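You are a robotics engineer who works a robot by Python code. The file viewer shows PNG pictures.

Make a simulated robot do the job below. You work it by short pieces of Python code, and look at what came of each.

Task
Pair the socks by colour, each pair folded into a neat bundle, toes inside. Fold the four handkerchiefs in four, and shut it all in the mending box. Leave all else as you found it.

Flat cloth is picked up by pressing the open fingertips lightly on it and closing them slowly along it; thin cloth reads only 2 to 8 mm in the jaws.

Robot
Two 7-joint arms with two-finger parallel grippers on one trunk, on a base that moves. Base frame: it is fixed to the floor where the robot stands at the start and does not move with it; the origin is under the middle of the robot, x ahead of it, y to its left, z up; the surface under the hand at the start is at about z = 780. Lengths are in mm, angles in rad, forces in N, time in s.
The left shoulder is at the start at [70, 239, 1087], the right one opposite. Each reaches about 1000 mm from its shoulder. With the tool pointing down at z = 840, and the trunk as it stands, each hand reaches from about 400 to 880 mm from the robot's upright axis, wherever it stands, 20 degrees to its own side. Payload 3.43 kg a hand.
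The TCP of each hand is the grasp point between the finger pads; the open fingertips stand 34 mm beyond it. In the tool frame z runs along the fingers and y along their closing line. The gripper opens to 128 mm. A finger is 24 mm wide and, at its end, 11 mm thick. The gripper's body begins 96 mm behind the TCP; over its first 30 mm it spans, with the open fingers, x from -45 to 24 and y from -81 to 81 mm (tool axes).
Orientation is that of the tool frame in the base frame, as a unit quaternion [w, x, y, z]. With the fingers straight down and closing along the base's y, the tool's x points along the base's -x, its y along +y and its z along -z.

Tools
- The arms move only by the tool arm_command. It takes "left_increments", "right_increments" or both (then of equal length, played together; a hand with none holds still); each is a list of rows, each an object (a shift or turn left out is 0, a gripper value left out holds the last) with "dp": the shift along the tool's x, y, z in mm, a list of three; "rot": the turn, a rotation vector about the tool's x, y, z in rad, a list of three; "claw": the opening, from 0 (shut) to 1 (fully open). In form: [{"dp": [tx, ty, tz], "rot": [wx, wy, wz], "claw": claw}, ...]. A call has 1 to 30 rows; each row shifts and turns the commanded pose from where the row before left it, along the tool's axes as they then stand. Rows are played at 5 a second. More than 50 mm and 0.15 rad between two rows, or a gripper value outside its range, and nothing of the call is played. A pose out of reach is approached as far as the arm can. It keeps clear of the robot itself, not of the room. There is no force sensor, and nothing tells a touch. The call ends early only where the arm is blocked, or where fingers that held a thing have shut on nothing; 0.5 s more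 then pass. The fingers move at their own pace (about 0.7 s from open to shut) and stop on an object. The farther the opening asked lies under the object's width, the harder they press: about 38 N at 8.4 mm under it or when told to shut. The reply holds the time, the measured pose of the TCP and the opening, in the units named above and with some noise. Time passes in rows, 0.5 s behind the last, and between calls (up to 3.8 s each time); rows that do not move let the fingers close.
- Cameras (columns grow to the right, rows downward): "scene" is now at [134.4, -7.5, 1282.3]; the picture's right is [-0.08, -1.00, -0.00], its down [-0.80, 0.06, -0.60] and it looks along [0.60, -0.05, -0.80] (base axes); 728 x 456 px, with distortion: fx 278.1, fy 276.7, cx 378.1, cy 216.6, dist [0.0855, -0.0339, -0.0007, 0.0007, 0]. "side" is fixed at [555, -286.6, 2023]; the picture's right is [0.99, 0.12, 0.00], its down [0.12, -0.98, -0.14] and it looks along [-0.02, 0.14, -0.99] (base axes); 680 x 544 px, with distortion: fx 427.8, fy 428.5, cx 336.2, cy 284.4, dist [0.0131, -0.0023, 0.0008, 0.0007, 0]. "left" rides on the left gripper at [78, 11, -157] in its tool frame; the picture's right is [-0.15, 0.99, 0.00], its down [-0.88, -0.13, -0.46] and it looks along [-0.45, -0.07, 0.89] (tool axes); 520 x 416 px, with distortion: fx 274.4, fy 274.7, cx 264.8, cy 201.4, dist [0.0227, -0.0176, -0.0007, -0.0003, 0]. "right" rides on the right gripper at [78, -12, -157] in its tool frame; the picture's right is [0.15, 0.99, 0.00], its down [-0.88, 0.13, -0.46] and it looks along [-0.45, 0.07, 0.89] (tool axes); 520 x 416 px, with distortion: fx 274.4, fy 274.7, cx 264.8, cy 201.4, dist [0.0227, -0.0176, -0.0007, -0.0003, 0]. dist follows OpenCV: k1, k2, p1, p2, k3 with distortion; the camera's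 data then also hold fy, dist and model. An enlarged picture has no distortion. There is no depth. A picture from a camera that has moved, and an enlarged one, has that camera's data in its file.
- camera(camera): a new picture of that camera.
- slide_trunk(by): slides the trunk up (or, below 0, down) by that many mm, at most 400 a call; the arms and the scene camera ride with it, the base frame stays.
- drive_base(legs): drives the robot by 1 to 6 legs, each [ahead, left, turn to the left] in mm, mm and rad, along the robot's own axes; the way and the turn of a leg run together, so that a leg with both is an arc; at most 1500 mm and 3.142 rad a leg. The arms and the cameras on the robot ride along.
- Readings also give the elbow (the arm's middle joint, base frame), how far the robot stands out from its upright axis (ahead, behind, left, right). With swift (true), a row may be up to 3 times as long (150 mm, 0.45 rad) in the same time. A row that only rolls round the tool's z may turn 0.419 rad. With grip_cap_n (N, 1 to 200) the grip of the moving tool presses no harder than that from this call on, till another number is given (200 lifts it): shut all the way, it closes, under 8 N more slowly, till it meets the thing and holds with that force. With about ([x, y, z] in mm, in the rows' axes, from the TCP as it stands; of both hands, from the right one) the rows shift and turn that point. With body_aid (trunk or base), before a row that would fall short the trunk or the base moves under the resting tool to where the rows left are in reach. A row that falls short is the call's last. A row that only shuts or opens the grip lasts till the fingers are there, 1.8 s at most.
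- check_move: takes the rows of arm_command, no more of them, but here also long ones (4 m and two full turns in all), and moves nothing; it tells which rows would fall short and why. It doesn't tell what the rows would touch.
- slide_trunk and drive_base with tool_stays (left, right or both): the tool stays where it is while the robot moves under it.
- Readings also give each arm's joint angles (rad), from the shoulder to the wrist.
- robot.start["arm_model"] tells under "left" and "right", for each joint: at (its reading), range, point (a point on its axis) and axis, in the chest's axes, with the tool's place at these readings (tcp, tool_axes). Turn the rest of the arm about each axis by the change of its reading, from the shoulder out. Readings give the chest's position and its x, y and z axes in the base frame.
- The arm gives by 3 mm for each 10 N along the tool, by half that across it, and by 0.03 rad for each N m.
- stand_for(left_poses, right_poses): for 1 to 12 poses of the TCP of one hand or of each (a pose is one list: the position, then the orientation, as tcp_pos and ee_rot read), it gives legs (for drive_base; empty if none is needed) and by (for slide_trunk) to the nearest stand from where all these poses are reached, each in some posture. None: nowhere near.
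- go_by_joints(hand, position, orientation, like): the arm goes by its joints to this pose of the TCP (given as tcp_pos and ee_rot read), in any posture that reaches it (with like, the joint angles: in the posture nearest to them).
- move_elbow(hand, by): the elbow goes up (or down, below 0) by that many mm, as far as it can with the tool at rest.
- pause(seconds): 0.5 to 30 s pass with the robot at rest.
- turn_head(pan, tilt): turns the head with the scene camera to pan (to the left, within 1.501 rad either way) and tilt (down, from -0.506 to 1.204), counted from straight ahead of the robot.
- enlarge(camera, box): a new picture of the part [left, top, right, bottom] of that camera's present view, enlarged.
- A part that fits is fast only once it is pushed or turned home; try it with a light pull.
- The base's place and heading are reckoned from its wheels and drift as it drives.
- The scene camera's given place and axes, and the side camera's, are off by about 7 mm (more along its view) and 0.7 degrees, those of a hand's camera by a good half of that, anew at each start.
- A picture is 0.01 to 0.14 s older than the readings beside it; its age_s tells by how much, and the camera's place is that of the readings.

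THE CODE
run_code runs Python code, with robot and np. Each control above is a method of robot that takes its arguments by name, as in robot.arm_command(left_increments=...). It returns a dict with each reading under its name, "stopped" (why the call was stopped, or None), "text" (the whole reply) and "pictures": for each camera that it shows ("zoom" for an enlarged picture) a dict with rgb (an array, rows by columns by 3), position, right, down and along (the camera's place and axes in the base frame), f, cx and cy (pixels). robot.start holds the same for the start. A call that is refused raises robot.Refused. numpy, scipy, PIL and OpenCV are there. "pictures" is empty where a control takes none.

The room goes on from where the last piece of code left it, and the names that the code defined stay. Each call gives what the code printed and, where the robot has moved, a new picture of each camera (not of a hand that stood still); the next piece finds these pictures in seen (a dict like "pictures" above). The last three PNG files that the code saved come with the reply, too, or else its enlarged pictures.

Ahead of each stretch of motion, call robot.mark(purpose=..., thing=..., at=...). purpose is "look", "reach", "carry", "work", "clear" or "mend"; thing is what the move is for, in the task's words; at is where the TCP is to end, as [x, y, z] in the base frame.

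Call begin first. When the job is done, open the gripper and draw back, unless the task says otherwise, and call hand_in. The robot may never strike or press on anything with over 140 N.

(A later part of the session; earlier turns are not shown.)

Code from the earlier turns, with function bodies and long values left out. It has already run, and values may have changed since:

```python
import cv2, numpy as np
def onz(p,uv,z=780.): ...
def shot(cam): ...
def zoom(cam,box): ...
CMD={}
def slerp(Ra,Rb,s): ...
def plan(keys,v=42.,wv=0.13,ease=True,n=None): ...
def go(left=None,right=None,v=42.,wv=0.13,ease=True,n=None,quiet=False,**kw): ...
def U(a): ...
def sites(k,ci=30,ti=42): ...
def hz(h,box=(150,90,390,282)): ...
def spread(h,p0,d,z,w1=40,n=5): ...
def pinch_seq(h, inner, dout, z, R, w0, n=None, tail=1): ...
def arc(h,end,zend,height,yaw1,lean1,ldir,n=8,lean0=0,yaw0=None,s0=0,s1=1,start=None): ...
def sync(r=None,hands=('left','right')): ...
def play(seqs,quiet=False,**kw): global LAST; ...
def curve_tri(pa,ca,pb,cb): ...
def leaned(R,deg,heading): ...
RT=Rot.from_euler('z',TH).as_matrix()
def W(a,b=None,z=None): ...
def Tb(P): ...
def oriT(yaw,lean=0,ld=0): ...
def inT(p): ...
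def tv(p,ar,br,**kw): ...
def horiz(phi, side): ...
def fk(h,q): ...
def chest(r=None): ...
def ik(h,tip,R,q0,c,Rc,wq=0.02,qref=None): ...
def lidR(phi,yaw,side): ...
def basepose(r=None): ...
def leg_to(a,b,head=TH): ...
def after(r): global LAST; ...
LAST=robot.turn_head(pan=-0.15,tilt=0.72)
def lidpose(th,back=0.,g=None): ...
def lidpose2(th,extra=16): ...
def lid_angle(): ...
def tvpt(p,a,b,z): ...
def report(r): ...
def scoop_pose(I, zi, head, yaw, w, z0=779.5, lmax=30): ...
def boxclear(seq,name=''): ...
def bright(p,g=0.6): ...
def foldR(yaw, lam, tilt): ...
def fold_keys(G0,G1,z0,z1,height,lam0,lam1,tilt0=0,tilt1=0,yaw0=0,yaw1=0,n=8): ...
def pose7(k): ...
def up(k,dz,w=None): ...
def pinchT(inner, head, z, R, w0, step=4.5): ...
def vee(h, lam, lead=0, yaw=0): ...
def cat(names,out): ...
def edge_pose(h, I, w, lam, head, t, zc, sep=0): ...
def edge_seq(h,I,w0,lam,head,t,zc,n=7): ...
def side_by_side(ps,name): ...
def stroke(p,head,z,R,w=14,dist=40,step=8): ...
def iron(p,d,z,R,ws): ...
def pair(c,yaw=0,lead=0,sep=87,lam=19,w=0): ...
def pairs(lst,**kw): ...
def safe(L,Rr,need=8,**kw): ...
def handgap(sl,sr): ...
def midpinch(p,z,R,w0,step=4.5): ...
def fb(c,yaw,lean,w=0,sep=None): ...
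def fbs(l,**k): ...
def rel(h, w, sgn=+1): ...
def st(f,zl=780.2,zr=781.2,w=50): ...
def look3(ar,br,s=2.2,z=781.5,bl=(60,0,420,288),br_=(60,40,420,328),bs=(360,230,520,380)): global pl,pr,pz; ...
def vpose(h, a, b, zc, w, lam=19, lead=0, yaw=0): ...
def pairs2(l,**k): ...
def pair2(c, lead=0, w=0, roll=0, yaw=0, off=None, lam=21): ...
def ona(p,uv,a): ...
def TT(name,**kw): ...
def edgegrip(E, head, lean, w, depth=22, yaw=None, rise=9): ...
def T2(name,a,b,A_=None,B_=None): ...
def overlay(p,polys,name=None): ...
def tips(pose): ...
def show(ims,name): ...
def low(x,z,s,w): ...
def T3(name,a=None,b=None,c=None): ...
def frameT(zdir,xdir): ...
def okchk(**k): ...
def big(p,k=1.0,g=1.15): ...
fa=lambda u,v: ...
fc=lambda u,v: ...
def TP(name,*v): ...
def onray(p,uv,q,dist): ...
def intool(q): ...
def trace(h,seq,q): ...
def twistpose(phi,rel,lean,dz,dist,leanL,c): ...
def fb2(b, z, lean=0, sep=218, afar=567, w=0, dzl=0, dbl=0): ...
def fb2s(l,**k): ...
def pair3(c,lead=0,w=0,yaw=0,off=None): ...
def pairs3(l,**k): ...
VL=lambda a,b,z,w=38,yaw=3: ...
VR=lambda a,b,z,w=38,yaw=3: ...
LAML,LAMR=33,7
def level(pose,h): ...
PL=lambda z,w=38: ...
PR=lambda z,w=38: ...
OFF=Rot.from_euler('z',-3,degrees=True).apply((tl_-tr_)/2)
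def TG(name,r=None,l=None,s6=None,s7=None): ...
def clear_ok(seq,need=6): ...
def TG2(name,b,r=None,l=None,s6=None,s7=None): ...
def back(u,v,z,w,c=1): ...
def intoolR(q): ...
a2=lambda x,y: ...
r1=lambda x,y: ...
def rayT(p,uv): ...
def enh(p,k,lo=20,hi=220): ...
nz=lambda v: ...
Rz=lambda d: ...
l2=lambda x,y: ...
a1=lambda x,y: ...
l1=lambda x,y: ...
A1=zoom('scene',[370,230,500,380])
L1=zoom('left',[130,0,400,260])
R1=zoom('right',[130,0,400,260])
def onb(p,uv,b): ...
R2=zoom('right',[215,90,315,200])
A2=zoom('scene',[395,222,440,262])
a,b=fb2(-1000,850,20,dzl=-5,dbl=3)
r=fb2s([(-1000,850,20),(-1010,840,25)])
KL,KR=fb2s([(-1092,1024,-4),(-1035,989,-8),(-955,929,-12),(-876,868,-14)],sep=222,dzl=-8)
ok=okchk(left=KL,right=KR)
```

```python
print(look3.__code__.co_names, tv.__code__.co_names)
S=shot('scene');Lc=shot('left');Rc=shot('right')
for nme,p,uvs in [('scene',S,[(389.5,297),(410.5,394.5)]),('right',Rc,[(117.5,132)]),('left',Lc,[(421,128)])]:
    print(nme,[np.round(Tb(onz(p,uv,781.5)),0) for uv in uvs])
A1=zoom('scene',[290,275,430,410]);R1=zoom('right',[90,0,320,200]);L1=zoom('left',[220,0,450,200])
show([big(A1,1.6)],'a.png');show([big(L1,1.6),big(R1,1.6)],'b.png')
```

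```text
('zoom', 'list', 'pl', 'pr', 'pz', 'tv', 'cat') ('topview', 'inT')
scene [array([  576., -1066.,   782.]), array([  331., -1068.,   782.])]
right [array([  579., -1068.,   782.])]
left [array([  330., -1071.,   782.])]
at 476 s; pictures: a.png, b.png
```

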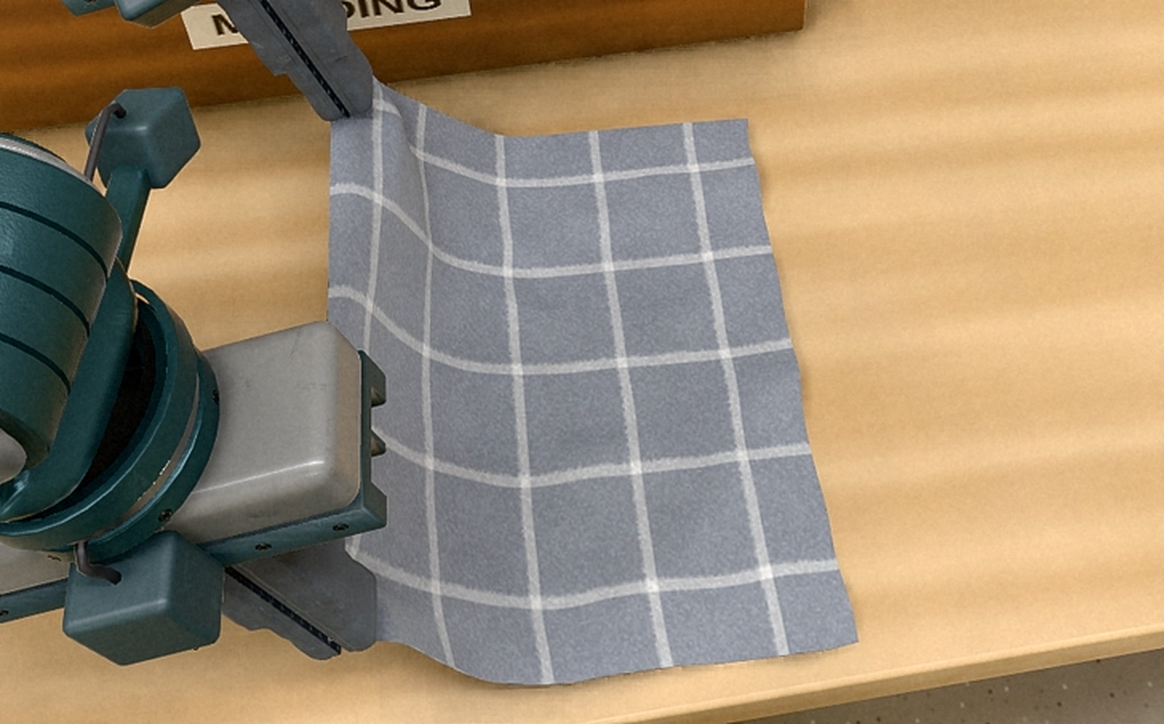

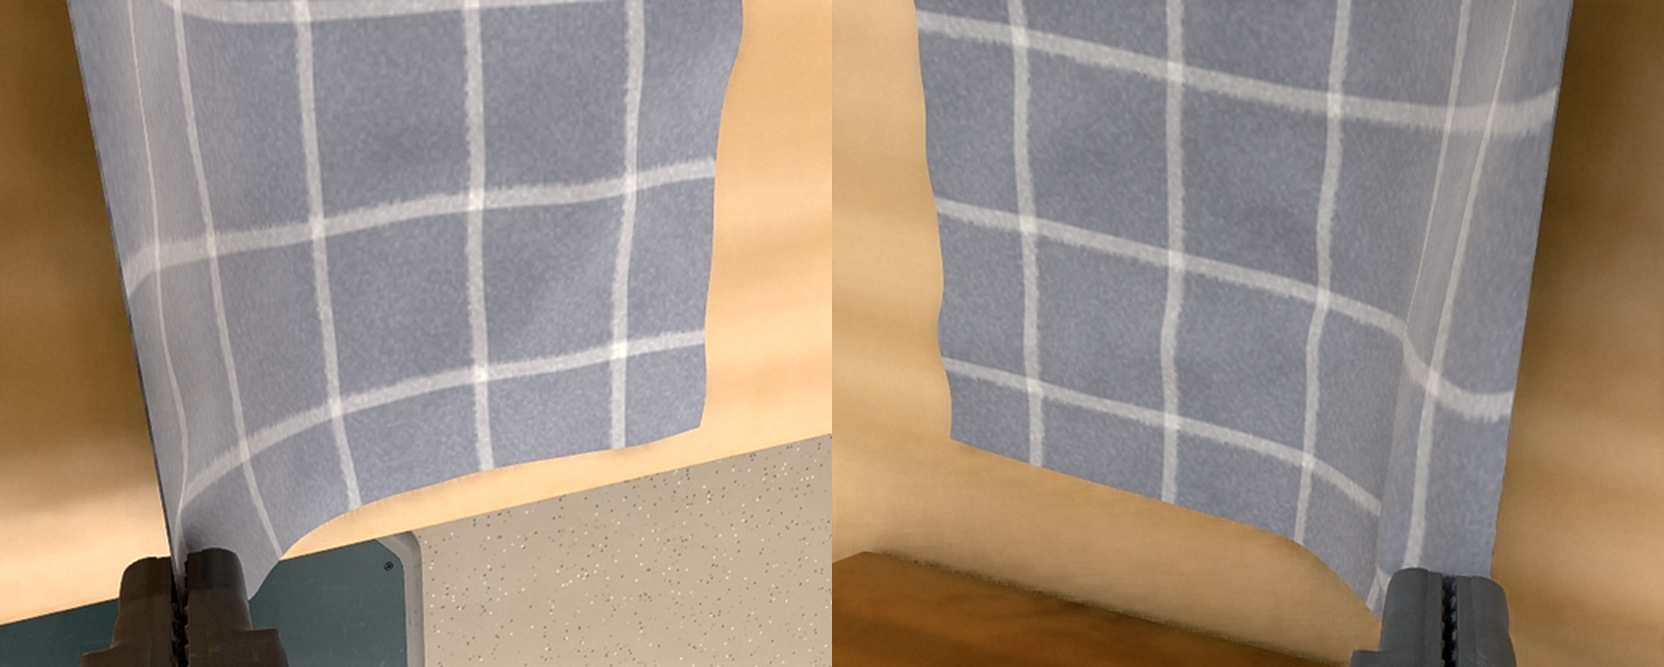

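```python
KL,KR=fb2s([(-909,872,-5),(-954,876,8),(-999,859,20),(-1029,829,29),(-1040,806,34)],sep=224,afar=563.5,dzl=-5)
ok=okchk(left=KL,right=KR); c=clear_ok(KR);clear_ok(KL); handgap(KL,KR)
if ok and c:
    robot.mark(purpose='work',thing='grey handkerchief',at=list(map(float,KR[-1][0])))
    go(left=KL,right=KR,n=14)
    print(LAST['left_joint angles'],LAST['right_joint angles'])
    look3((300,620),(-1110,-900),s=2.4)
```

```text
every row is in reach
clearance to box 15, body over table 88
clearance to box 190, body over table 83
hand gap 28
t=479.2 | l T[  340.3 -1039.8   803. ] err [0.8 0.2 2. ] 0.6deg w=1.7 | r T[  560.7 -1039.1   807.2] err [-2.8  0.9  1.2] 0.6deg w=1.5 
[1.232, -0.33, -2.011, 1.491, -1.674, 1.789, 1.95] [1.216, 0.686, -1.759, 1.658, 1.684, -0.71, 0.777]
at 479 s; pictures: scene, right, left, side, v.png
```

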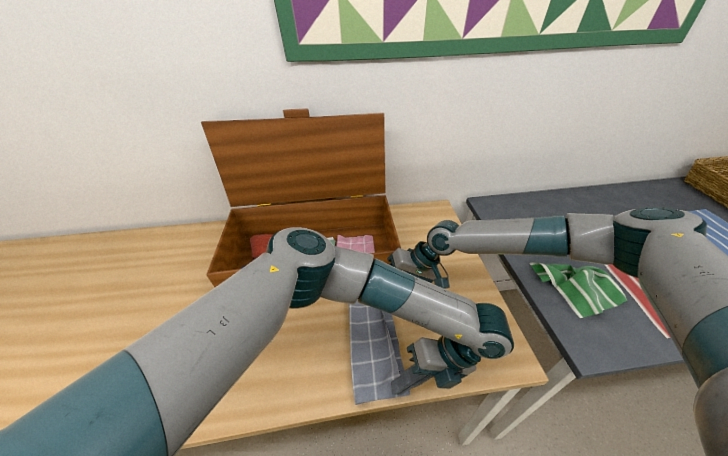

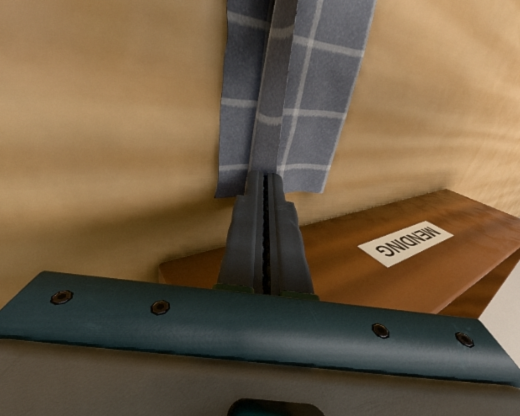

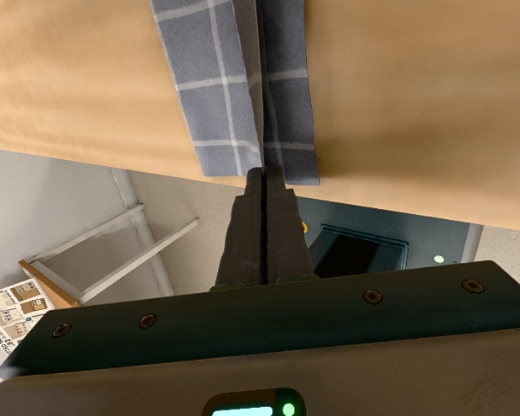

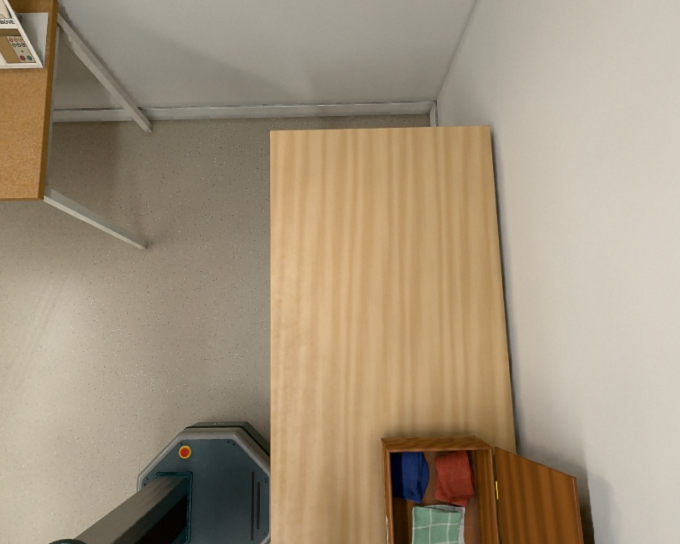

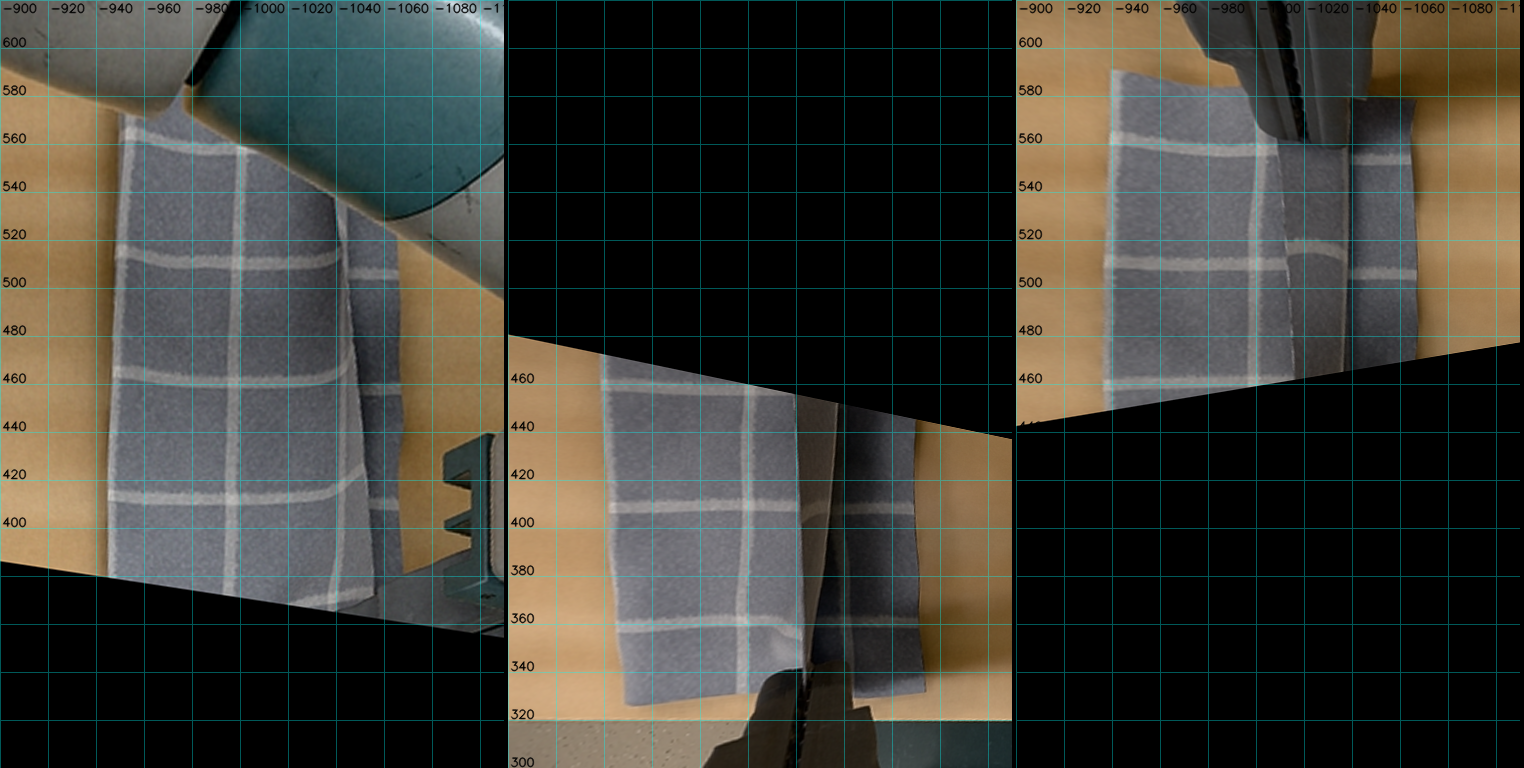

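```python
R1=zoom('right',[195,90,345,210]);L1=zoom('left',[185,90,335,210]);A1=zoom('scene',[335,295,425,410])
show([big(L1,1.6,1.5),big(R1,1.6,1.5)],'b.png');show([big(A1,1.6)],'a.png')
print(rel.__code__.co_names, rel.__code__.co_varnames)
for h in ('left','right'):
    r=rel(h,14);print(h,np.round(Tb(r[0])-Tb(CMD[h][0]),1),r[2])
```

```text
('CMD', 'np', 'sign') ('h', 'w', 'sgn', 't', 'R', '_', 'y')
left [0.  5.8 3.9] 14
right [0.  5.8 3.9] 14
at 479 s; pictures: b.png, a.png
```

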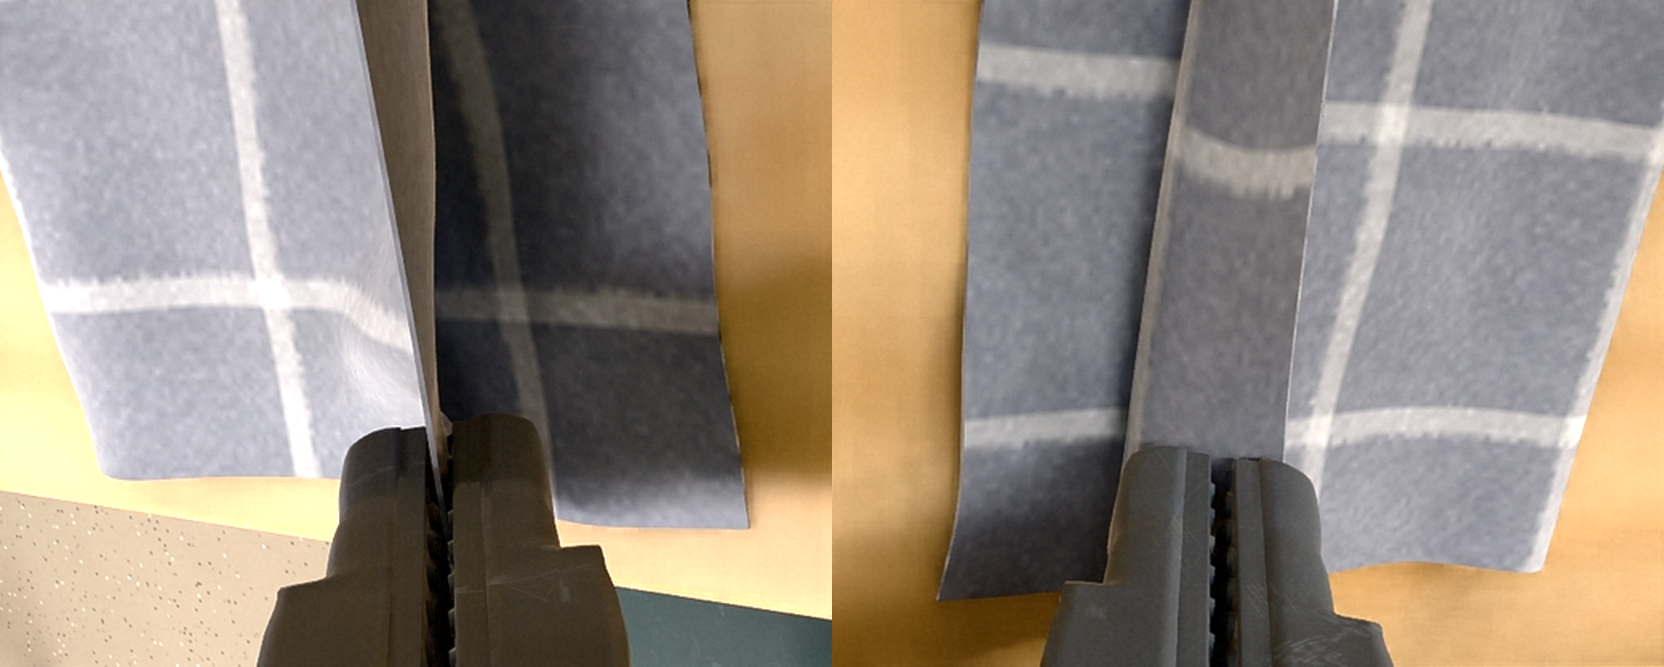

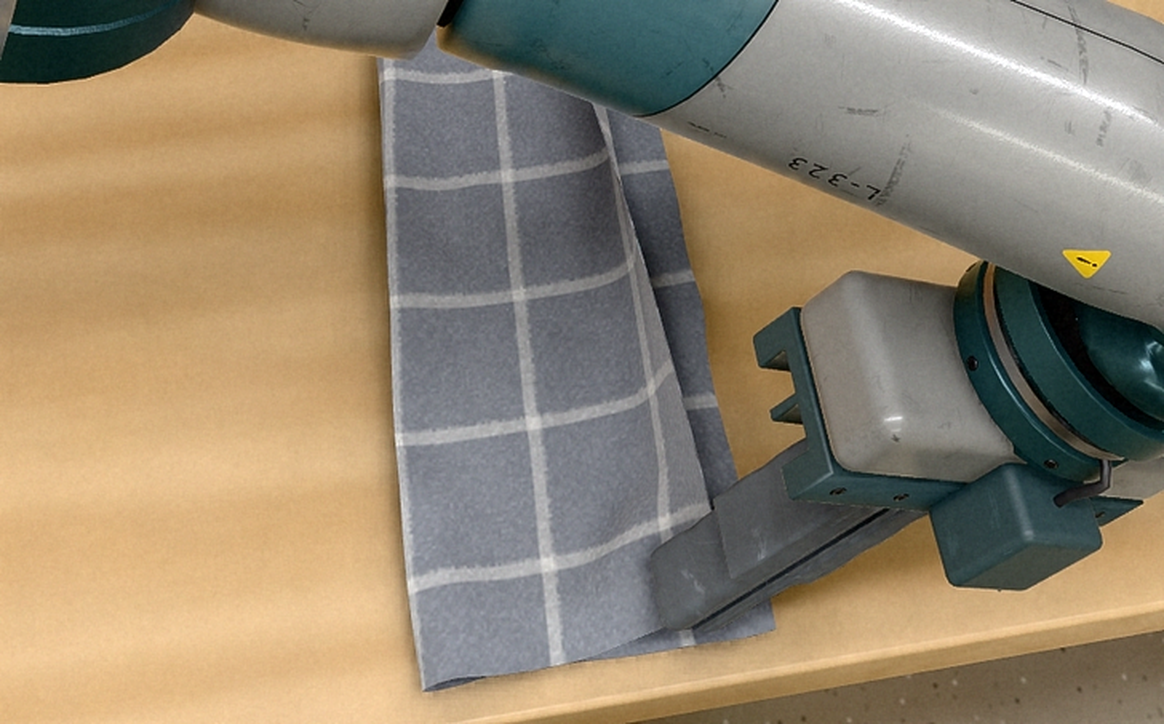

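```python
l1_=(W(339,-1045,789),oriT(180,37,90),0); r1_=(W(563,-1044,799),oriT(0,44,90),0)
y=r1_[1][:,1]*np.sign(r1_[1][2,1]); z=r1_[1][:,2]
r2_=(r1_[0]+6.5*y,r1_[1],14); r3_=(r2_[0]-18*z+(W(0,-6,6)-W(0,0,0)),r1_[1],16); r4_=(W(555,-1105,875),oriT(-8,32,90),26)
ok=okchk(left=[l1_]*4,right=[r1_,r2_,r3_,r4_]);c=clear_ok([r1_,r2_,r3_,r4_]);handgap([l1_]*4,[r1_,r2_,r3_,r4_])
if ok and c:
    robot.mark(purpose='work',thing='grey handkerchief',at=list(map(float,r1_[0])))
    go(left=[l1_],right=[r1_],n=3)
    robot.mark(purpose='clear',thing='grey handkerchief',at=list(map(float,r4_[0])))
    go(right=[r2_],n=2)
    R0=zoom('right',[195,90,345,210])
    go(right=[r3_,r4_],n=6)
    R1=zoom('right',[160,0,460,240])
    show([big(R0,1.6,1.5),big(R1,1.6,1.5)],'b.png')
```

```text
every row is in reach
clearance to box 15, body over table 56
hand gap 29
t=480.4 | l T[  340.2 -1044.5   790.5] err [1.2 0.5 1.5] 0.5deg w=1.7 | r T[  560.7 -1042.8   800.3] err [-2.3  1.2  1.3] 0.5deg w=1.5 
t=481.2 | l T[  339.6 -1044.9   790.5] err [0.6 0.1 1.5] 0.4deg w=1.7 | r T[  561.1 -1037.8   804.9] err [-1.9  1.6  1.4] 0.6deg w=13.4 
t=482.8 | l T[  339.7 -1044.9   790.5] err [0.7 0.1 1.5] 0.4deg w=1.7 | r T[  552.9 -1104.5   876.1] err [-2.1  0.5  1.1] 0.4deg w=25.5
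at 483 s; pictures: scene, right, left, side, b.png
```

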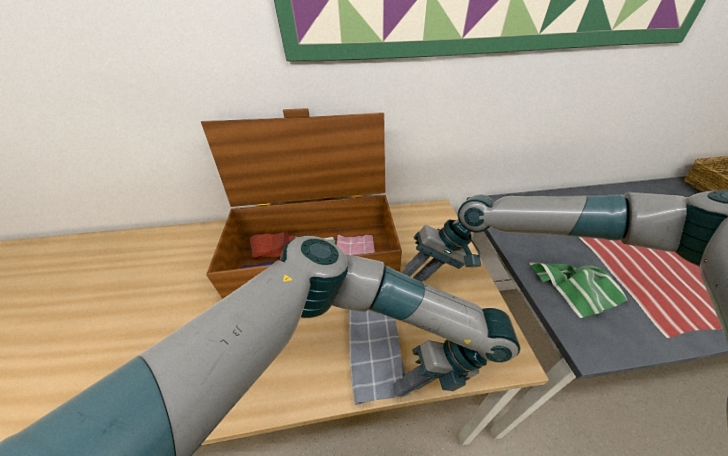

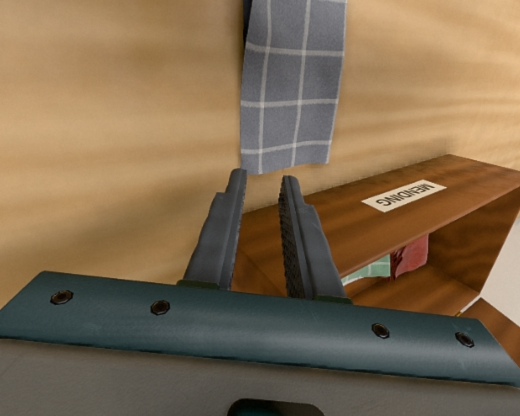

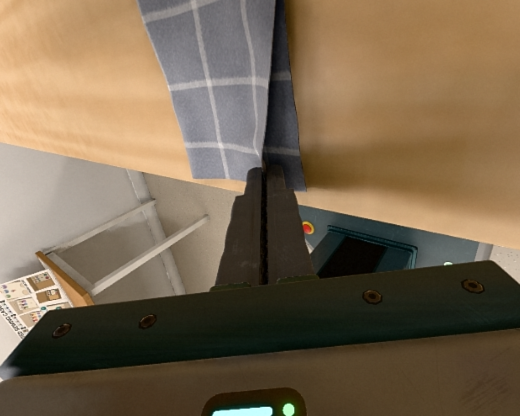

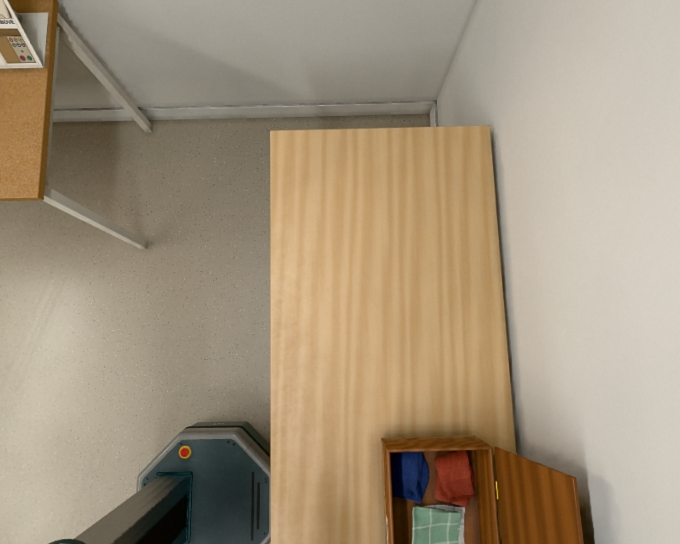

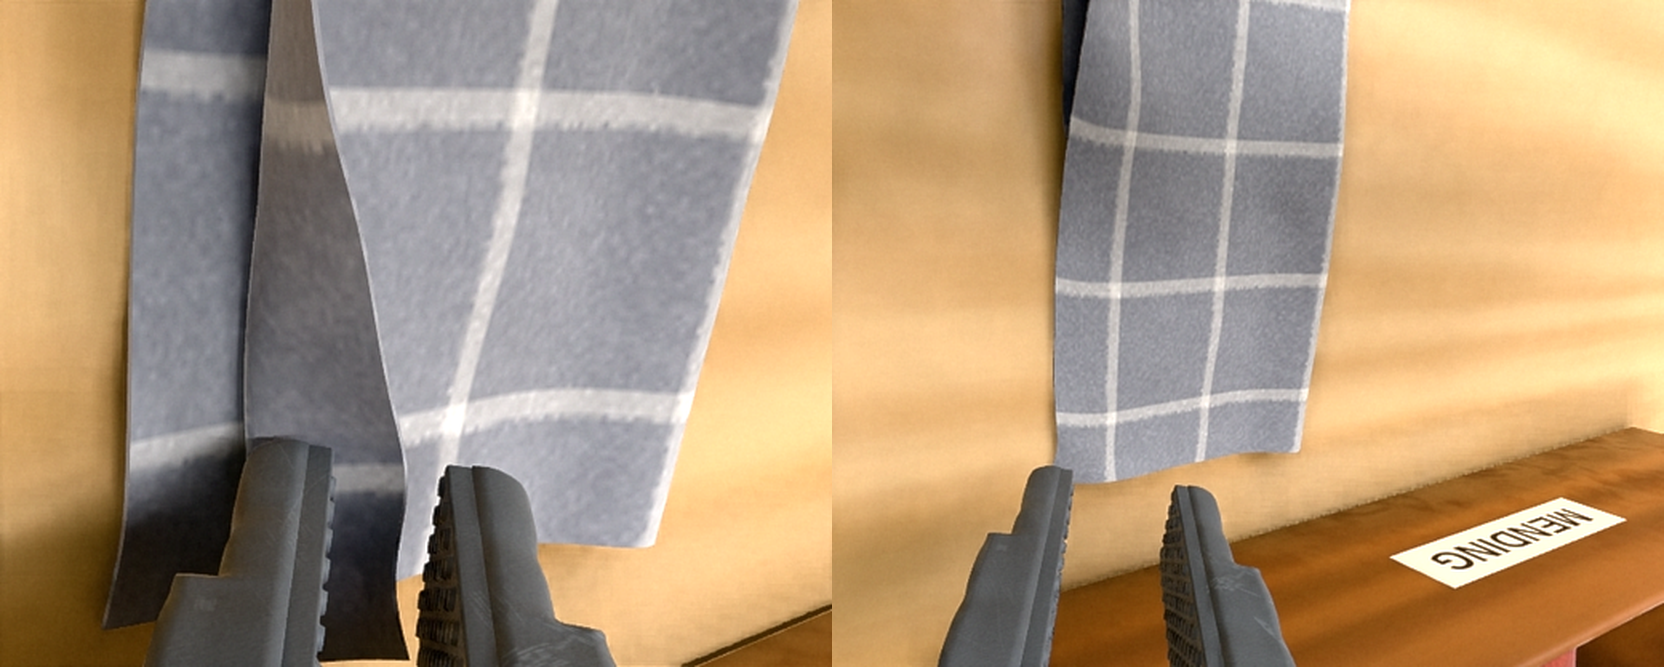

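```python
for f,b in ((VL,-950),(VR,-1063)):
    p=f(455,b,790);print(np.round(Tb(p[0]),1),np.round(RT.T@p[1],2).tolist(),p[2])
import dis
dis.dis(vpose);dis.dis(level);dis.dis(pair3)
print(OFF,LAML,LAMR)
look3((300,620),(-1110,-900),s=2.4,bs=(330,270,450,420))
```

```text
Traceback (most recent call last):
  File "code192", line 7, in <lambda>
    VL=lambda a,b,z,w=38,yaw=3:vpose('left',a,b,z,w,LAML,0,yaw); VR=lambda a,b,z,w=38,yaw=3:vpose('right',a,b,z,w,LAMR,0,yaw)
                               ~~~~~^^^^^^^^^^^^^^^^^^^^^^^^^^^
  File "code126", line 4, in vpose
    R=vee(h,lam,lead,yaw); x=R[:,0]*(-1 if R[2,0]>0 else 1)
  File "code82", line 5, in vee
    return RT@Rot.from_euler('z',yaw,degrees=True).as_matrix()@Rot.from_euler('y',-lead,degrees=True).as_matrix()@ori(90*s,lam,-90*s)
                                                                                                                  ~~~^^^^^^^^^^^^^^^^
  File "code10", line 9, in ori
    return Rot.from_rotvec(ax*np.radians(lean)).as_matrix()@Rot.from_euler('z',yaw,degrees=True).as_matrix()@R0
           ~~~~~~~~~~~~~~~~~~~~~~~~~~~~~~~~~~~~~~~~~~~~~~~~~~~~~~~~~~~~~~~~~~~~~~~~~~~~~~~~~~~~~~~~~~~~~~~~~^~~
ValueError: matmul: Input operand 1 does not have enough dimensions (has 0, gufunc core with signature (n?,k),(k,m?)->(n?,m?) requires 1)
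at 483 s; pictures: none, as the robot has not moved
```

```python
R0=np.diag([-1.,1.,-1.])
import dis,types,builtins
mine={'S','Sd','Lc','Rc','A1','A2','A3','L1','L2','R1','R2','R0','C1','s1','s2','s3','e1','e1b','x1','x2','G','G0','G1','G0T','o','d','P','s','nz','Rz','u1','u2','n','D','Cn','U1','U2','N','zd','xd','RL','pl','pr','prm','plm','ok','a1','a2','l1','l2','r1','i1','i2','i3','i4','f1','f2','RLt','tipT','P0','RL0','k1','k2','KL','KR','a','b','c','y','z','r','p','f','h','k','Cc','rayT','onb','enh','nme','uvs'}
def gl(co):
    out={i.argval for i in dis.get_instructions(co) if i.opname=='LOAD_GLOBAL'}
    for c_ in co.co_consts:
        if isinstance(c_,types.CodeType): out|=gl(c_)
    return out
for nm_,fn_ in list(globals().items()):
    if isinstance(fn_,types.FunctionType) and fn_.__globals__ is globals():
        u_=gl(fn_.__code__)&mine
        if u_: print(nm_,u_)
print(np.round(RT.T@oriT(180,37,90),2),np.round(RT.T@CMD['left'][1],2))
```

```text
st {'D'}
ori {'R0'}
T3 {'Cc'}
look3 {'pl', 'pr'}
intool {'RL'}
back {'G0'}
onb {'rayT'}
[[ 1.  -0.   0. ]
 [-0.  -0.8  0.6]
 [-0.  -0.6 -0.8]] [[ 1.  -0.   0. ]
 [-0.  -0.8  0.6]
 [-0.  -0.6 -0.8]]
at 483 s; pictures: none, as the robot has not moved
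```

```python
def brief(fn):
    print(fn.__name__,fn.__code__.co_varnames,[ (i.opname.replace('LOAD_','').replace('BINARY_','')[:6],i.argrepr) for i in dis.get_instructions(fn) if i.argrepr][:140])
brief(st);brief(T3)
def callers(name): return [k_ for k_,v_ in globals().items() if isinstance(v_,types.FunctionType) and v_.__globals__ is globals() and name in gl(v_.__code__)]
print(callers('st'),callers('T3'),callers('intool'),callers('back'))
for fn_ in (vpose,level,pair3,pairs3): brief(fn_)
```

```text
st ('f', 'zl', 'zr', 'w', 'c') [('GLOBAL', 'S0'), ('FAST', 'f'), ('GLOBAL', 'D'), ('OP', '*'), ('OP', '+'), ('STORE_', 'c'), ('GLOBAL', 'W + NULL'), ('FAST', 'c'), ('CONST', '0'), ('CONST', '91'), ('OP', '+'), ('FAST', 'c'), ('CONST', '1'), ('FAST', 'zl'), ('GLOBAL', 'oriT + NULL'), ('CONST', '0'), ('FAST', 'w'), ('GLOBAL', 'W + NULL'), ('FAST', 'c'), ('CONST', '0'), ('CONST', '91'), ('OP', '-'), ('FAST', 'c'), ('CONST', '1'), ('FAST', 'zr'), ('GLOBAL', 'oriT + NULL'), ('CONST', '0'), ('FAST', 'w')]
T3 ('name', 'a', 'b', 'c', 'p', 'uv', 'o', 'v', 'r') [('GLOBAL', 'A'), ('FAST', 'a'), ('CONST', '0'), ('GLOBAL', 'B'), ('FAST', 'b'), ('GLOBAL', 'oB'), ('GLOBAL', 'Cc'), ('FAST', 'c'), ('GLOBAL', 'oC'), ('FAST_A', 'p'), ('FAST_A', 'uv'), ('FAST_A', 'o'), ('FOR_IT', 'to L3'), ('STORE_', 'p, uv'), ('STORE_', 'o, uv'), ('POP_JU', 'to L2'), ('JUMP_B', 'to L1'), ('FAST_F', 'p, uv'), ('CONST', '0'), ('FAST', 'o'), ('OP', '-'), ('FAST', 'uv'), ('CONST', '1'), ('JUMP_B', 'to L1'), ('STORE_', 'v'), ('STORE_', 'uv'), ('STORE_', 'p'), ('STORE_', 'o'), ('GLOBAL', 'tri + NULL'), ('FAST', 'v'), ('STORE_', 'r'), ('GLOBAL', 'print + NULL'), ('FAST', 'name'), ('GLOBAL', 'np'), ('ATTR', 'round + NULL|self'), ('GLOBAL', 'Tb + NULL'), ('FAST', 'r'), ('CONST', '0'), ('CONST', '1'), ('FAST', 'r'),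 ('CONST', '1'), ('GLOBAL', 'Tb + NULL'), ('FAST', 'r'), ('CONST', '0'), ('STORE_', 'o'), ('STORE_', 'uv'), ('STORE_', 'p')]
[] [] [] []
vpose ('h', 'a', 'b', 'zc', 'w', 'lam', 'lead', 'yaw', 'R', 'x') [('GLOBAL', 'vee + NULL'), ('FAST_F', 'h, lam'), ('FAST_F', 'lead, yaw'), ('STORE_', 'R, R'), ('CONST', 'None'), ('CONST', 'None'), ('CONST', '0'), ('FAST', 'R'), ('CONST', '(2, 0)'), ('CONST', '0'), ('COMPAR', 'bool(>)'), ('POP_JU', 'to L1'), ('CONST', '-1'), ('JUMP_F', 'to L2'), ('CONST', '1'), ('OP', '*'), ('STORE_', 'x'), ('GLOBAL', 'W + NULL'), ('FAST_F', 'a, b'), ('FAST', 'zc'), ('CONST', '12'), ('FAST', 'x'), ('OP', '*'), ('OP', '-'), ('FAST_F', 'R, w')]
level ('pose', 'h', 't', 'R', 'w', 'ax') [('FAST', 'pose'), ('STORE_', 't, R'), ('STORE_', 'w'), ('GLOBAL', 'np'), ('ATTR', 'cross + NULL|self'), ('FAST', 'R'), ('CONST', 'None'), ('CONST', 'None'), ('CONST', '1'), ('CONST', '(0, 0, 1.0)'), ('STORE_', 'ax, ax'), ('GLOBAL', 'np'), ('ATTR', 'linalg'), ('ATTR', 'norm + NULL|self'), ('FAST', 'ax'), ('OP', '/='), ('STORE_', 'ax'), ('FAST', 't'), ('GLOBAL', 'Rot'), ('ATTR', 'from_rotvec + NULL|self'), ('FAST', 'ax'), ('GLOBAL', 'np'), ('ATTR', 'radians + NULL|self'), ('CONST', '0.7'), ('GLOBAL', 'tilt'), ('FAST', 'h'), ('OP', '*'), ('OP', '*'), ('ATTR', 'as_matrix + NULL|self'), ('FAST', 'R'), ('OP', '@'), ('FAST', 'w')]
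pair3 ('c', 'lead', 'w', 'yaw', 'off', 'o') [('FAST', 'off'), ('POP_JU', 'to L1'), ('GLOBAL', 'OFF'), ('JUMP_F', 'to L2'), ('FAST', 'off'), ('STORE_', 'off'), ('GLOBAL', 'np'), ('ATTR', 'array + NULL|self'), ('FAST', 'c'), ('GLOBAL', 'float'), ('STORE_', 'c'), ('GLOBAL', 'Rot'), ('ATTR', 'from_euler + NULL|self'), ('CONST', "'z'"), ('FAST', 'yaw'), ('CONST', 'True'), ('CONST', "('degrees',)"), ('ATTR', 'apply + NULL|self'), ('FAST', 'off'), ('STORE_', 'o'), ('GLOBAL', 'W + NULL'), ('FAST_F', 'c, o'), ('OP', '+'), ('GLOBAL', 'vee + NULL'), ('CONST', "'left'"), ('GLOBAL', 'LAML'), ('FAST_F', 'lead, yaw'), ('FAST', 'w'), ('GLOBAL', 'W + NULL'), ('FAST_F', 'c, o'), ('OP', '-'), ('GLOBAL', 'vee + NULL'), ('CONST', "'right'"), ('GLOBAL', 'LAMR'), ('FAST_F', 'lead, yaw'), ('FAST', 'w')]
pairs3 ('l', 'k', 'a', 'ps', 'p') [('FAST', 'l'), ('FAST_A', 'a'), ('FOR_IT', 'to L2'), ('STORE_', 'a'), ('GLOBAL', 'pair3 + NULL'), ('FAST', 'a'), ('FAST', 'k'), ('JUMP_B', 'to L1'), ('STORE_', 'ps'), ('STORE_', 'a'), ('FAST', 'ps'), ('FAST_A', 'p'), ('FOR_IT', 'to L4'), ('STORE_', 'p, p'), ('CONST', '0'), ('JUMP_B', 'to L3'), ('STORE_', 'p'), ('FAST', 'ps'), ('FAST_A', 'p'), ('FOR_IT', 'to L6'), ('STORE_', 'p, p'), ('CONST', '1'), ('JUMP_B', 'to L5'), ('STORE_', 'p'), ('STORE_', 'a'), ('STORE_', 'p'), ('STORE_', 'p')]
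at 483 s; pictures: none, as the robot has not moved
```

```python
lr_=rel('left',14);zL=lr_[1][:,2]
lw_=(lr_[0]-26*zL+(W(0,-8,-2)-W(0,0,0)),lr_[1],16)
lu_=(W(350,-1062,850),oriT(168,22,90),24)
lm_=(W(405,-1000,862),oriT(128,10,-70),34)
HL=VL(455,-950,803,38,1.5);HR=VR(455,-1063,803,38,1.5)
rc_=CMD['right']
rm1=(W(553,-1112,880),oriT(-16,28,90),28);rm2=(W(540,-1125,880),oriT(-38,20,90),32);rm3=(W(500,-1110,860),oriT(-68,12,90),36)
KL=[lw_,lu_,lm_,HL];KR=[rm1,rm2,rm3,HR]
print(okchk(left=KL,right=KR),clear_ok(KR),clear_ok(KL))
for a_,b_ in zip(KL,KR): handgap([a_],[b_])
for p_ in (HL,HR): print(np.round(Tb(p_[0]),1),np.round(RT.T@p_[1],2).tolist())
print(LAST['left_joint angles'],LAST['right_joint angles'])
brief(trace)
```

```text
every row is in reach
clearance to box 52, body over table 148
clearance to box 89, body over table 87
True True True
hand gap 37
hand gap 11
hand gap 7
hand gap 32
[ 455.3 -960.1  809.5] [[0.02, -1.0, 0.01], [-0.84, -0.03, -0.54], [0.54, -0.0, -0.84]]
[  454.7 -1051.1   804.5] [[-0.03, 1.0, -0.0], [0.99, 0.03, 0.12], [0.12, 0.0, -0.99]]
[1.201, -0.375, -2.042, 1.393, -1.667, 1.812, 1.911] [1.333, 0.845, -1.744, 1.791, 1.744, -0.831, 0.911]
trace ('h', 'seq', 'q', 't', 'R', 'w', 'ep', 'er', 'el') [('FAST', 'seq'), ('FOR_IT', 'to L2'), ('STORE_', 't, R'), ('STORE_', 'w'), ('GLOBAL', 'ik + NULL'), ('FAST_F', 'h, t'), ('FAST_F', 'R, q'), ('GLOBAL', 'cC'), ('GLOBAL', 'RcC'), ('STORE_', 'q, ep'), ('STORE_', 'er, el'), ('GLOBAL', 'print + NULL'), ('GLOBAL', 'np'), ('ATTR', 'round + NULL|self'), ('GLOBAL', 'Tb + NULL'), ('FAST', 't'), ('GLOBAL', 'np'), ('ATTR', 'round + NULL|self'), ('FAST', 'q'), ('CONST', '2'), ('CONST', "'%.1f %.3f'"), ('FAST_F', 'ep, er'), ('OP', '%'), ('GLOBAL', 'np'), ('ATTR', 'round + NULL|self'), ('FAST', 'el'), ('JUMP_B', 'to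 L1'), ('FAST', 'q')]
at 483 s; pictures: scene, side
```

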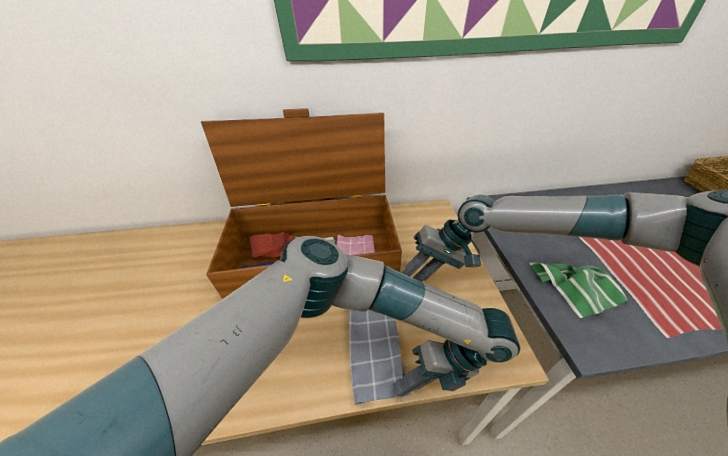

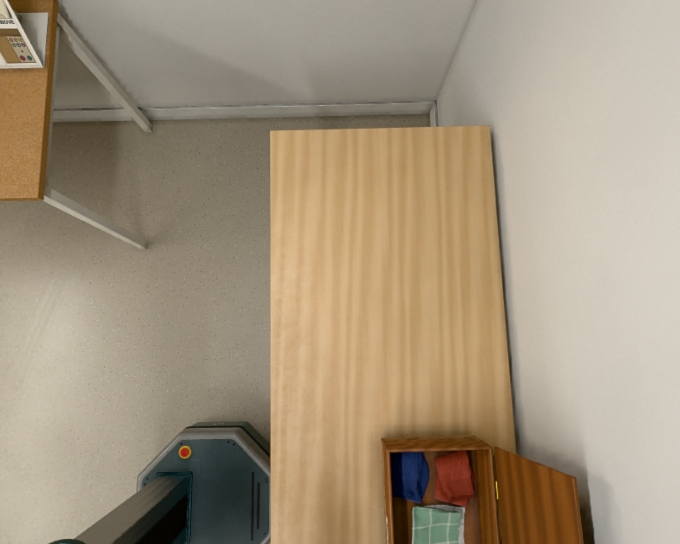

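```python
def dense(h,K,m=5):
    K=[CMD[h]]+list(K);out=[]
    for p_,q_ in zip(K[:-1],K[1:]):
        for i in range(1,m+1):
            t=i/m;out.append((p_[0]*(1-t)+q_[0]*t,slerp(p_[1],q_[1],t),p_[2]*(1-t)+q_[2]*t))
    return out
lu_=(W(345,-1060,845),oriT(172,24,90),24)
lm_=(W(385,-985,865),oriT(135,10,-70),32)
l4_=(W(440,-955,840),oriT(100,28,-84),38)
rm0=(W(556,-1110,878),oriT(-9,32,90),27);rm1=(W(560,-1125,882),oriT(-14,30,90),28);rm2=(W(550,-1140,880),oriT(-36,23,90),32);rm3=(W(500,-1110,850),oriT(-70,13,90),36)
KL=[lw_,lu_,lm_,l4_,HL];KR=[rm0,rm1,rm2,rm3,HR]
ok=okchk(left=KL,right=KR);cc=clear_ok(dense('right',KR))
handgap(dense('left',KL),dense('right',KR))
```

```text
every row is in reach
clearance to box 45, body over table 148
hand gap 27
at 483 s; pictures: scene, side
```

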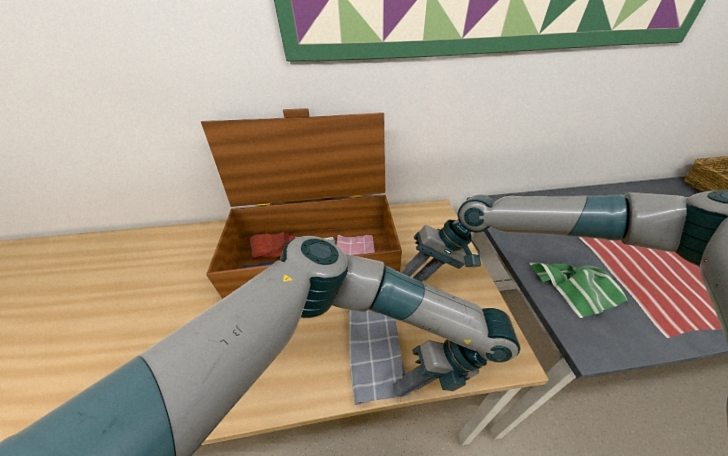

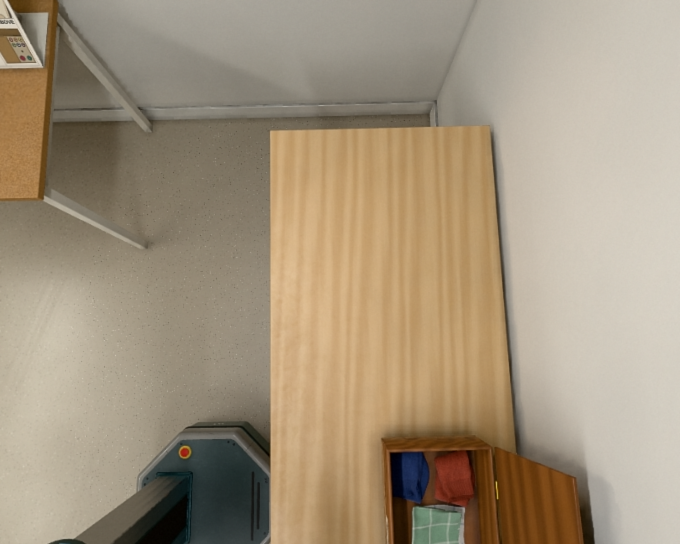

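```python
brief(go);brief(play);brief(plan)
```

```text
go ('left', 'right', 'v', 'wv', 'ease', 'n', 'quiet', 'kw', 'h', 'k', 'keys') [('CONST', "'left'"), ('FAST', 'left'), ('CONST', "'right'"), ('FAST', 'right'), ('FAST_A', 'h'), ('FAST_A', 'k'), ('FOR_IT', 'to L3'), ('STORE_', 'h, k'), ('FAST', 'k'), ('POP_JU', 'to L2'), ('JUMP_B', 'to L1'), ('FAST_F', 'h, k'), ('JUMP_B', 'to L1'), ('STORE_', 'keys'), ('STORE_', 'h'), ('STORE_', 'k'), ('GLOBAL', 'play + NULL'), ('GLOBAL', 'plan + NULL'), ('FAST_F', 'keys, v'), ('FAST_F', 'wv, ease'), ('FAST', 'n'), ('FAST', 'quiet'), ('FAST', 'kw'), ('STORE_', 'k'), ('STORE_', 'h')]
play ('seqs', 'quiet', 'kw', 'n', 'h', 's', 'i', 'args', 'r', 'e', 'l', 'extra') [('MAKE_C', 'l'), ('GLOBAL', 'max + NULL'), ('CONST', '<code object <genexpr> at 0x7f2618fb9330, file "code29", line 9>'), ('FAST', 'seqs'), ('ATTR', 'values + NULL|self'), ('STORE_', 'n'), ('FAST', 'seqs'), ('ATTR', 'items + NULL|self'), ('FAST_A', 'h'), ('FAST_A', 's'), ('FOR_IT', 'to L2'), ('STORE_', 'h, s'), ('FAST', 'h'), ('GLOBAL', 'list + NULL'), ('FAST', 's'), ('FAST', 's'), ('CONST', '-1'), ('FAST', 'n'), ('GLOBAL', 'len + NULL'), ('FAST', 's'), ('OP', '-'), ('OP', '*'), ('OP', '+'), ('JUMP_B', 'to L1'), ('STORE_', 'seqs'), ('STORE_', 'h'), ('STORE_', 's'), ('GLOBAL', 'range + NULL'), ('CONST', '0'), ('FAST', 'n'), ('CONST', '30'), ('FOR_IT', 'to L16'), ('STORE_', 'i'), ('FAST', 'seqs'), ('ATTR', 'items + NULL|self'), ('FAST_A', 'h'), ('FAST_A', 's'), ('FOR_IT', 'to L5'), ('STORE_', 'h, s'), ('FAST', 'h'), ('CONST', "'_increments'"), ('OP', '+'), ('GLOBAL', 'rows + NULL'), ('FAST_F', 'h, s'), ('FAST_F', 'i, i'), ('CONST', '30'), ('OP', '+'), ('JUMP_B', 'to L4'), ('STORE_', 'args'), ('STORE_', 'h'), ('STORE_', 's'), ('GLOBAL', 'robot'), ('ATTR', 'arm_command'), ('CONST',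 '()'), ('FAST', 'args'), ('FAST', 'kw'), ('STORE_', 'r, r'), ('STORE_', 'LAST'), ('FAST', 'seqs'), ('ATTR', 'items + NULL|self'), ('FOR_IT', 'to L9'), ('STORE_', 'h, s'), ('FAST_F', 's, i'), ('FAST', 'i'), ('CONST', '30'), ('OP', '+'), ('CONST', '-1'), ('STORE_', 'e'), ('GLOBAL', 'np'), ('ATTR', 'array + NULL|self'), ('FAST', 'e'), ('CONST', '0'), ('GLOBAL', 'float'), ('FAST', 'e'), ('CONST', '1'), ('FAST', 'e'), ('CONST', '2'), ('POP_JU', 'to L7'), ('GLOBAL', 'CMD'), ('FAST', 'h'), ('CONST', '2'), ('JUMP_F', 'to L8'), ('FAST', 'e'), ('CONST', '2'), ('GLOBAL', 'CMD'), ('FAST', 'h'), ('JUMP_B', 'to L6'), ('FAST', 'r'), ('CONST', "'text'"), ('ATTR', 'split + NULL|self'), ('CONST', "'\\n'"), ('FAST_A', 'l'), ('MAKE_C', 'l'), ('FOR_IT', 'to L12'), ('STORE_', 'l'), ('GLOBAL', 'any + NULL'), ('FAST', 'l'), ('CONST', '<code object <genexpr> at 0x7f2619898140, file "code29", line 16>'), ('SET_FU', 'closure'), ('CONST', "('clock', 'left_', 'right_', 'trunk travel', 'robot x', 'stands', 'chest', 'head', 'left joints allow', 'right joints allow')"), ('POP_JU', 'to L11'), ('JUMP_B', 'to L10'), ('DEREF', 'l'), ('JUMP_B', 'to L10'), ('STORE_', 'extra'), ('STORE_', 'l'), ('FAST', 'extra'), ('POP_JU', 'to L13'), ('GLOBAL', 'print + NULL'), ('CONST', "'  >>'"), ('CONST', "' '"), ('ATTR', 'join + NULL|self'), ('FAST', 'extra'), ('CONST', 'None'), ('CONST', '600'), ('FAST', 'r'), ('CONST', "'stopped'"), ('POP_JU', 'to L14'), ('CONST', "'out of reach'"), ('FAST', 'r'), ('CONST', "'text'"), ('POP_JU', 'to L14'), ('JUMP_B', 'to L3'), ('GLOBAL', 'report + NULL'), ('FAST', 'r'), ('GLOBAL', 'sync + NULL'), ('FAST', 'r'), ('GLOBAL', 'tuple + NULL'), ('FAST', 'seqs'), ('GLOBAL', 'Stop + NULL'), ('FAST', 'r'), ('CONST', "'stopped'"), ('POP_JU', 'to L15'), ('CONST', "'out of reach'"), ('FAST', 'quiet'),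 ('POP_JU', 'to L17'), ('GLOBAL', 'report + NULL'), ('FAST_C', 'r'), ('FAST_C', 'r'), ('STORE_', 's')]
plan ('keys', 'v', 'wv', 'ease', 'n', 'h', 'k', 't', 'R', 'w', 'i', 'at', 'ss', 's', 'C', 'N', 'wt', 'u', 'c') [('MAKE_C', 'v'), ('MAKE_C', 'wv'), ('MAKE_C', 'i'), ('MAKE_C', 'A'), ('MAKE_C', 'F'), ('MAKE_C', 'K'), ('MAKE_C', 'T'), ('MAKE_C', 'cost'), ('MAKE_C', 'm'), ('FAST', 'keys'), ('ATTR', 'items + NULL|self'), ('FAST_A', 'h'), ('FAST_A', 'k'), ('FOR_IT', 'to L2'), ('STORE_', 'h, k'), ('FAST', 'h'), ('GLOBAL', 'CMD'), ('FAST', 'h'), ('GLOBAL', 'list + NULL'), ('FAST', 'k'), ('OP', '+'), ('JUMP_B', 'to L1'), ('STORE_', 'k'), ('STORE_', 'h'), ('STORE_', 'K'), ('DEREF', 'K'), ('FOR_IT', 'to L10'), ('STORE_', 'h'), ('GLOBAL', 'range + NULL'), ('CONST', '1'), ('GLOBAL', 'len + NULL'), ('DEREF', 'K'), ('FAST', 'h'), ('FOR_IT', 'to L9'), ('STORE_', 'i'), ('DEREF', 'K'), ('FAST', 'h'), ('DEREF', 'i'), ('STORE_', 't, R'), ('STORE_', 'w'), ('GLOBAL', 'np'), ('ATTR', 'array + NULL|self'), ('FAST', 't'), ('GLOBAL', 'float'), ('FAST', 'R'), ('POP_JU', 'to L5'), ('DEREF', 'K'), ('FAST', 'h'), ('DEREF', 'i'), ('CONST', '1'), ('OP', '-'), ('CONST', '1'), ('JUMP_F', 'to L6'), ('FAST', 'R'), ('FAST', 'w'), ('POP_JU', 'to L7'), ('DEREF', 'K'), ('FAST', 'h'), ('DEREF', 'i'), ('CONST', '1'), ('OP', '-'), ('CONST', '2'), ('JUMP_F', 'to L8'), ('FAST', 'w'), ('DEREF', 'K'), ('FAST', 'h'), ('DEREF', 'i'), ('JUMP_B', 'to L4'), ('JUMP_B', 'to L3'), ('GLOBAL', 'len + NULL'), ('GLOBAL', 'next + NULL'), ('GLOBAL', 'iter + NULL'), ('DEREF', 'K'), ('ATTR', 'values + NULL|self'), ('STORE_', 'm'), ('FAST', 'v'), ('FAST', 'wv'), ('CONST', '<code object cost at 0x563ade8e4240, file "code10", line 41>'), ('SET_FU', 'closure'), ('STORE_', 'cost'), ('GLOBAL', 'np'), ('ATTR', 'r_'), ('CONST', '0'), ('GLOBAL',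 'np'), ('ATTR', 'cumsum + NULL|self'), ('GLOBAL', 'range + NULL'), ('DEREF', 'm'), ('CONST', '1'), ('OP', '-'), ('FAST_A', 'i'), ('MAKE_C', 'i'), ('FOR_IT', 'to L12'), ('STORE_', 'i'), ('GLOBAL', 'max + NULL'), ('FAST', 'K'), ('FAST', 'cost'), ('FAST', 'i'), ('CONST', '<code object <genexpr> at 0x7f26197e61f0, file "code10", line 44>'), ('SET_FU', 'closure'), ('DEREF', 'K'), ('JUMP_B', 'to L11'), ('STORE_', 'i'), ('STORE_', 'T'), ('DEREF', 'K'), ('FAST_A', 'h'), ('FAST_A', 'k'), ('FOR_IT', 'to L16'), ('STORE_', 'h, h'), ('GLOBAL', 'PchipInterpolator + NULL'), ('DEREF', 'T'), ('GLOBAL', 'np'), ('ATTR', 'array + NULL|self'), ('DEREF', 'K'), ('FAST', 'h'), ('FAST_A', 'k'), ('FOR_IT', 'to L15'), ('STORE_', 'k, k'), ('CONST', '0'), ('JUMP_B', 'to L14'), ('STORE_', 'k'), ('JUMP_B', 'to L13'), ('STORE_', 'k'), ('STORE_', 'h'), ('STORE_', 'F'), ('FAST', 'F'), ('FAST', 'K'), ('FAST', 'T'), ('FAST', 'm'), ('CONST', '<code object at at 0x7f261a4134c0, file "code10", line 46>'), ('SET_FU', 'closure'), ('STORE_', 'at'), ('GLOBAL', 'np'), ('ATTR', 'linspace + NULL|self'), ('CONST', '0'), ('DEREF', 'T'), ('CONST', '-1'), ('CONST', '400'), ('STORE_', 'ss'), ('DEREF', 'K'), ('FAST_A', 'h')]
at 483 s; pictures: none, as the robot has not moved
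```

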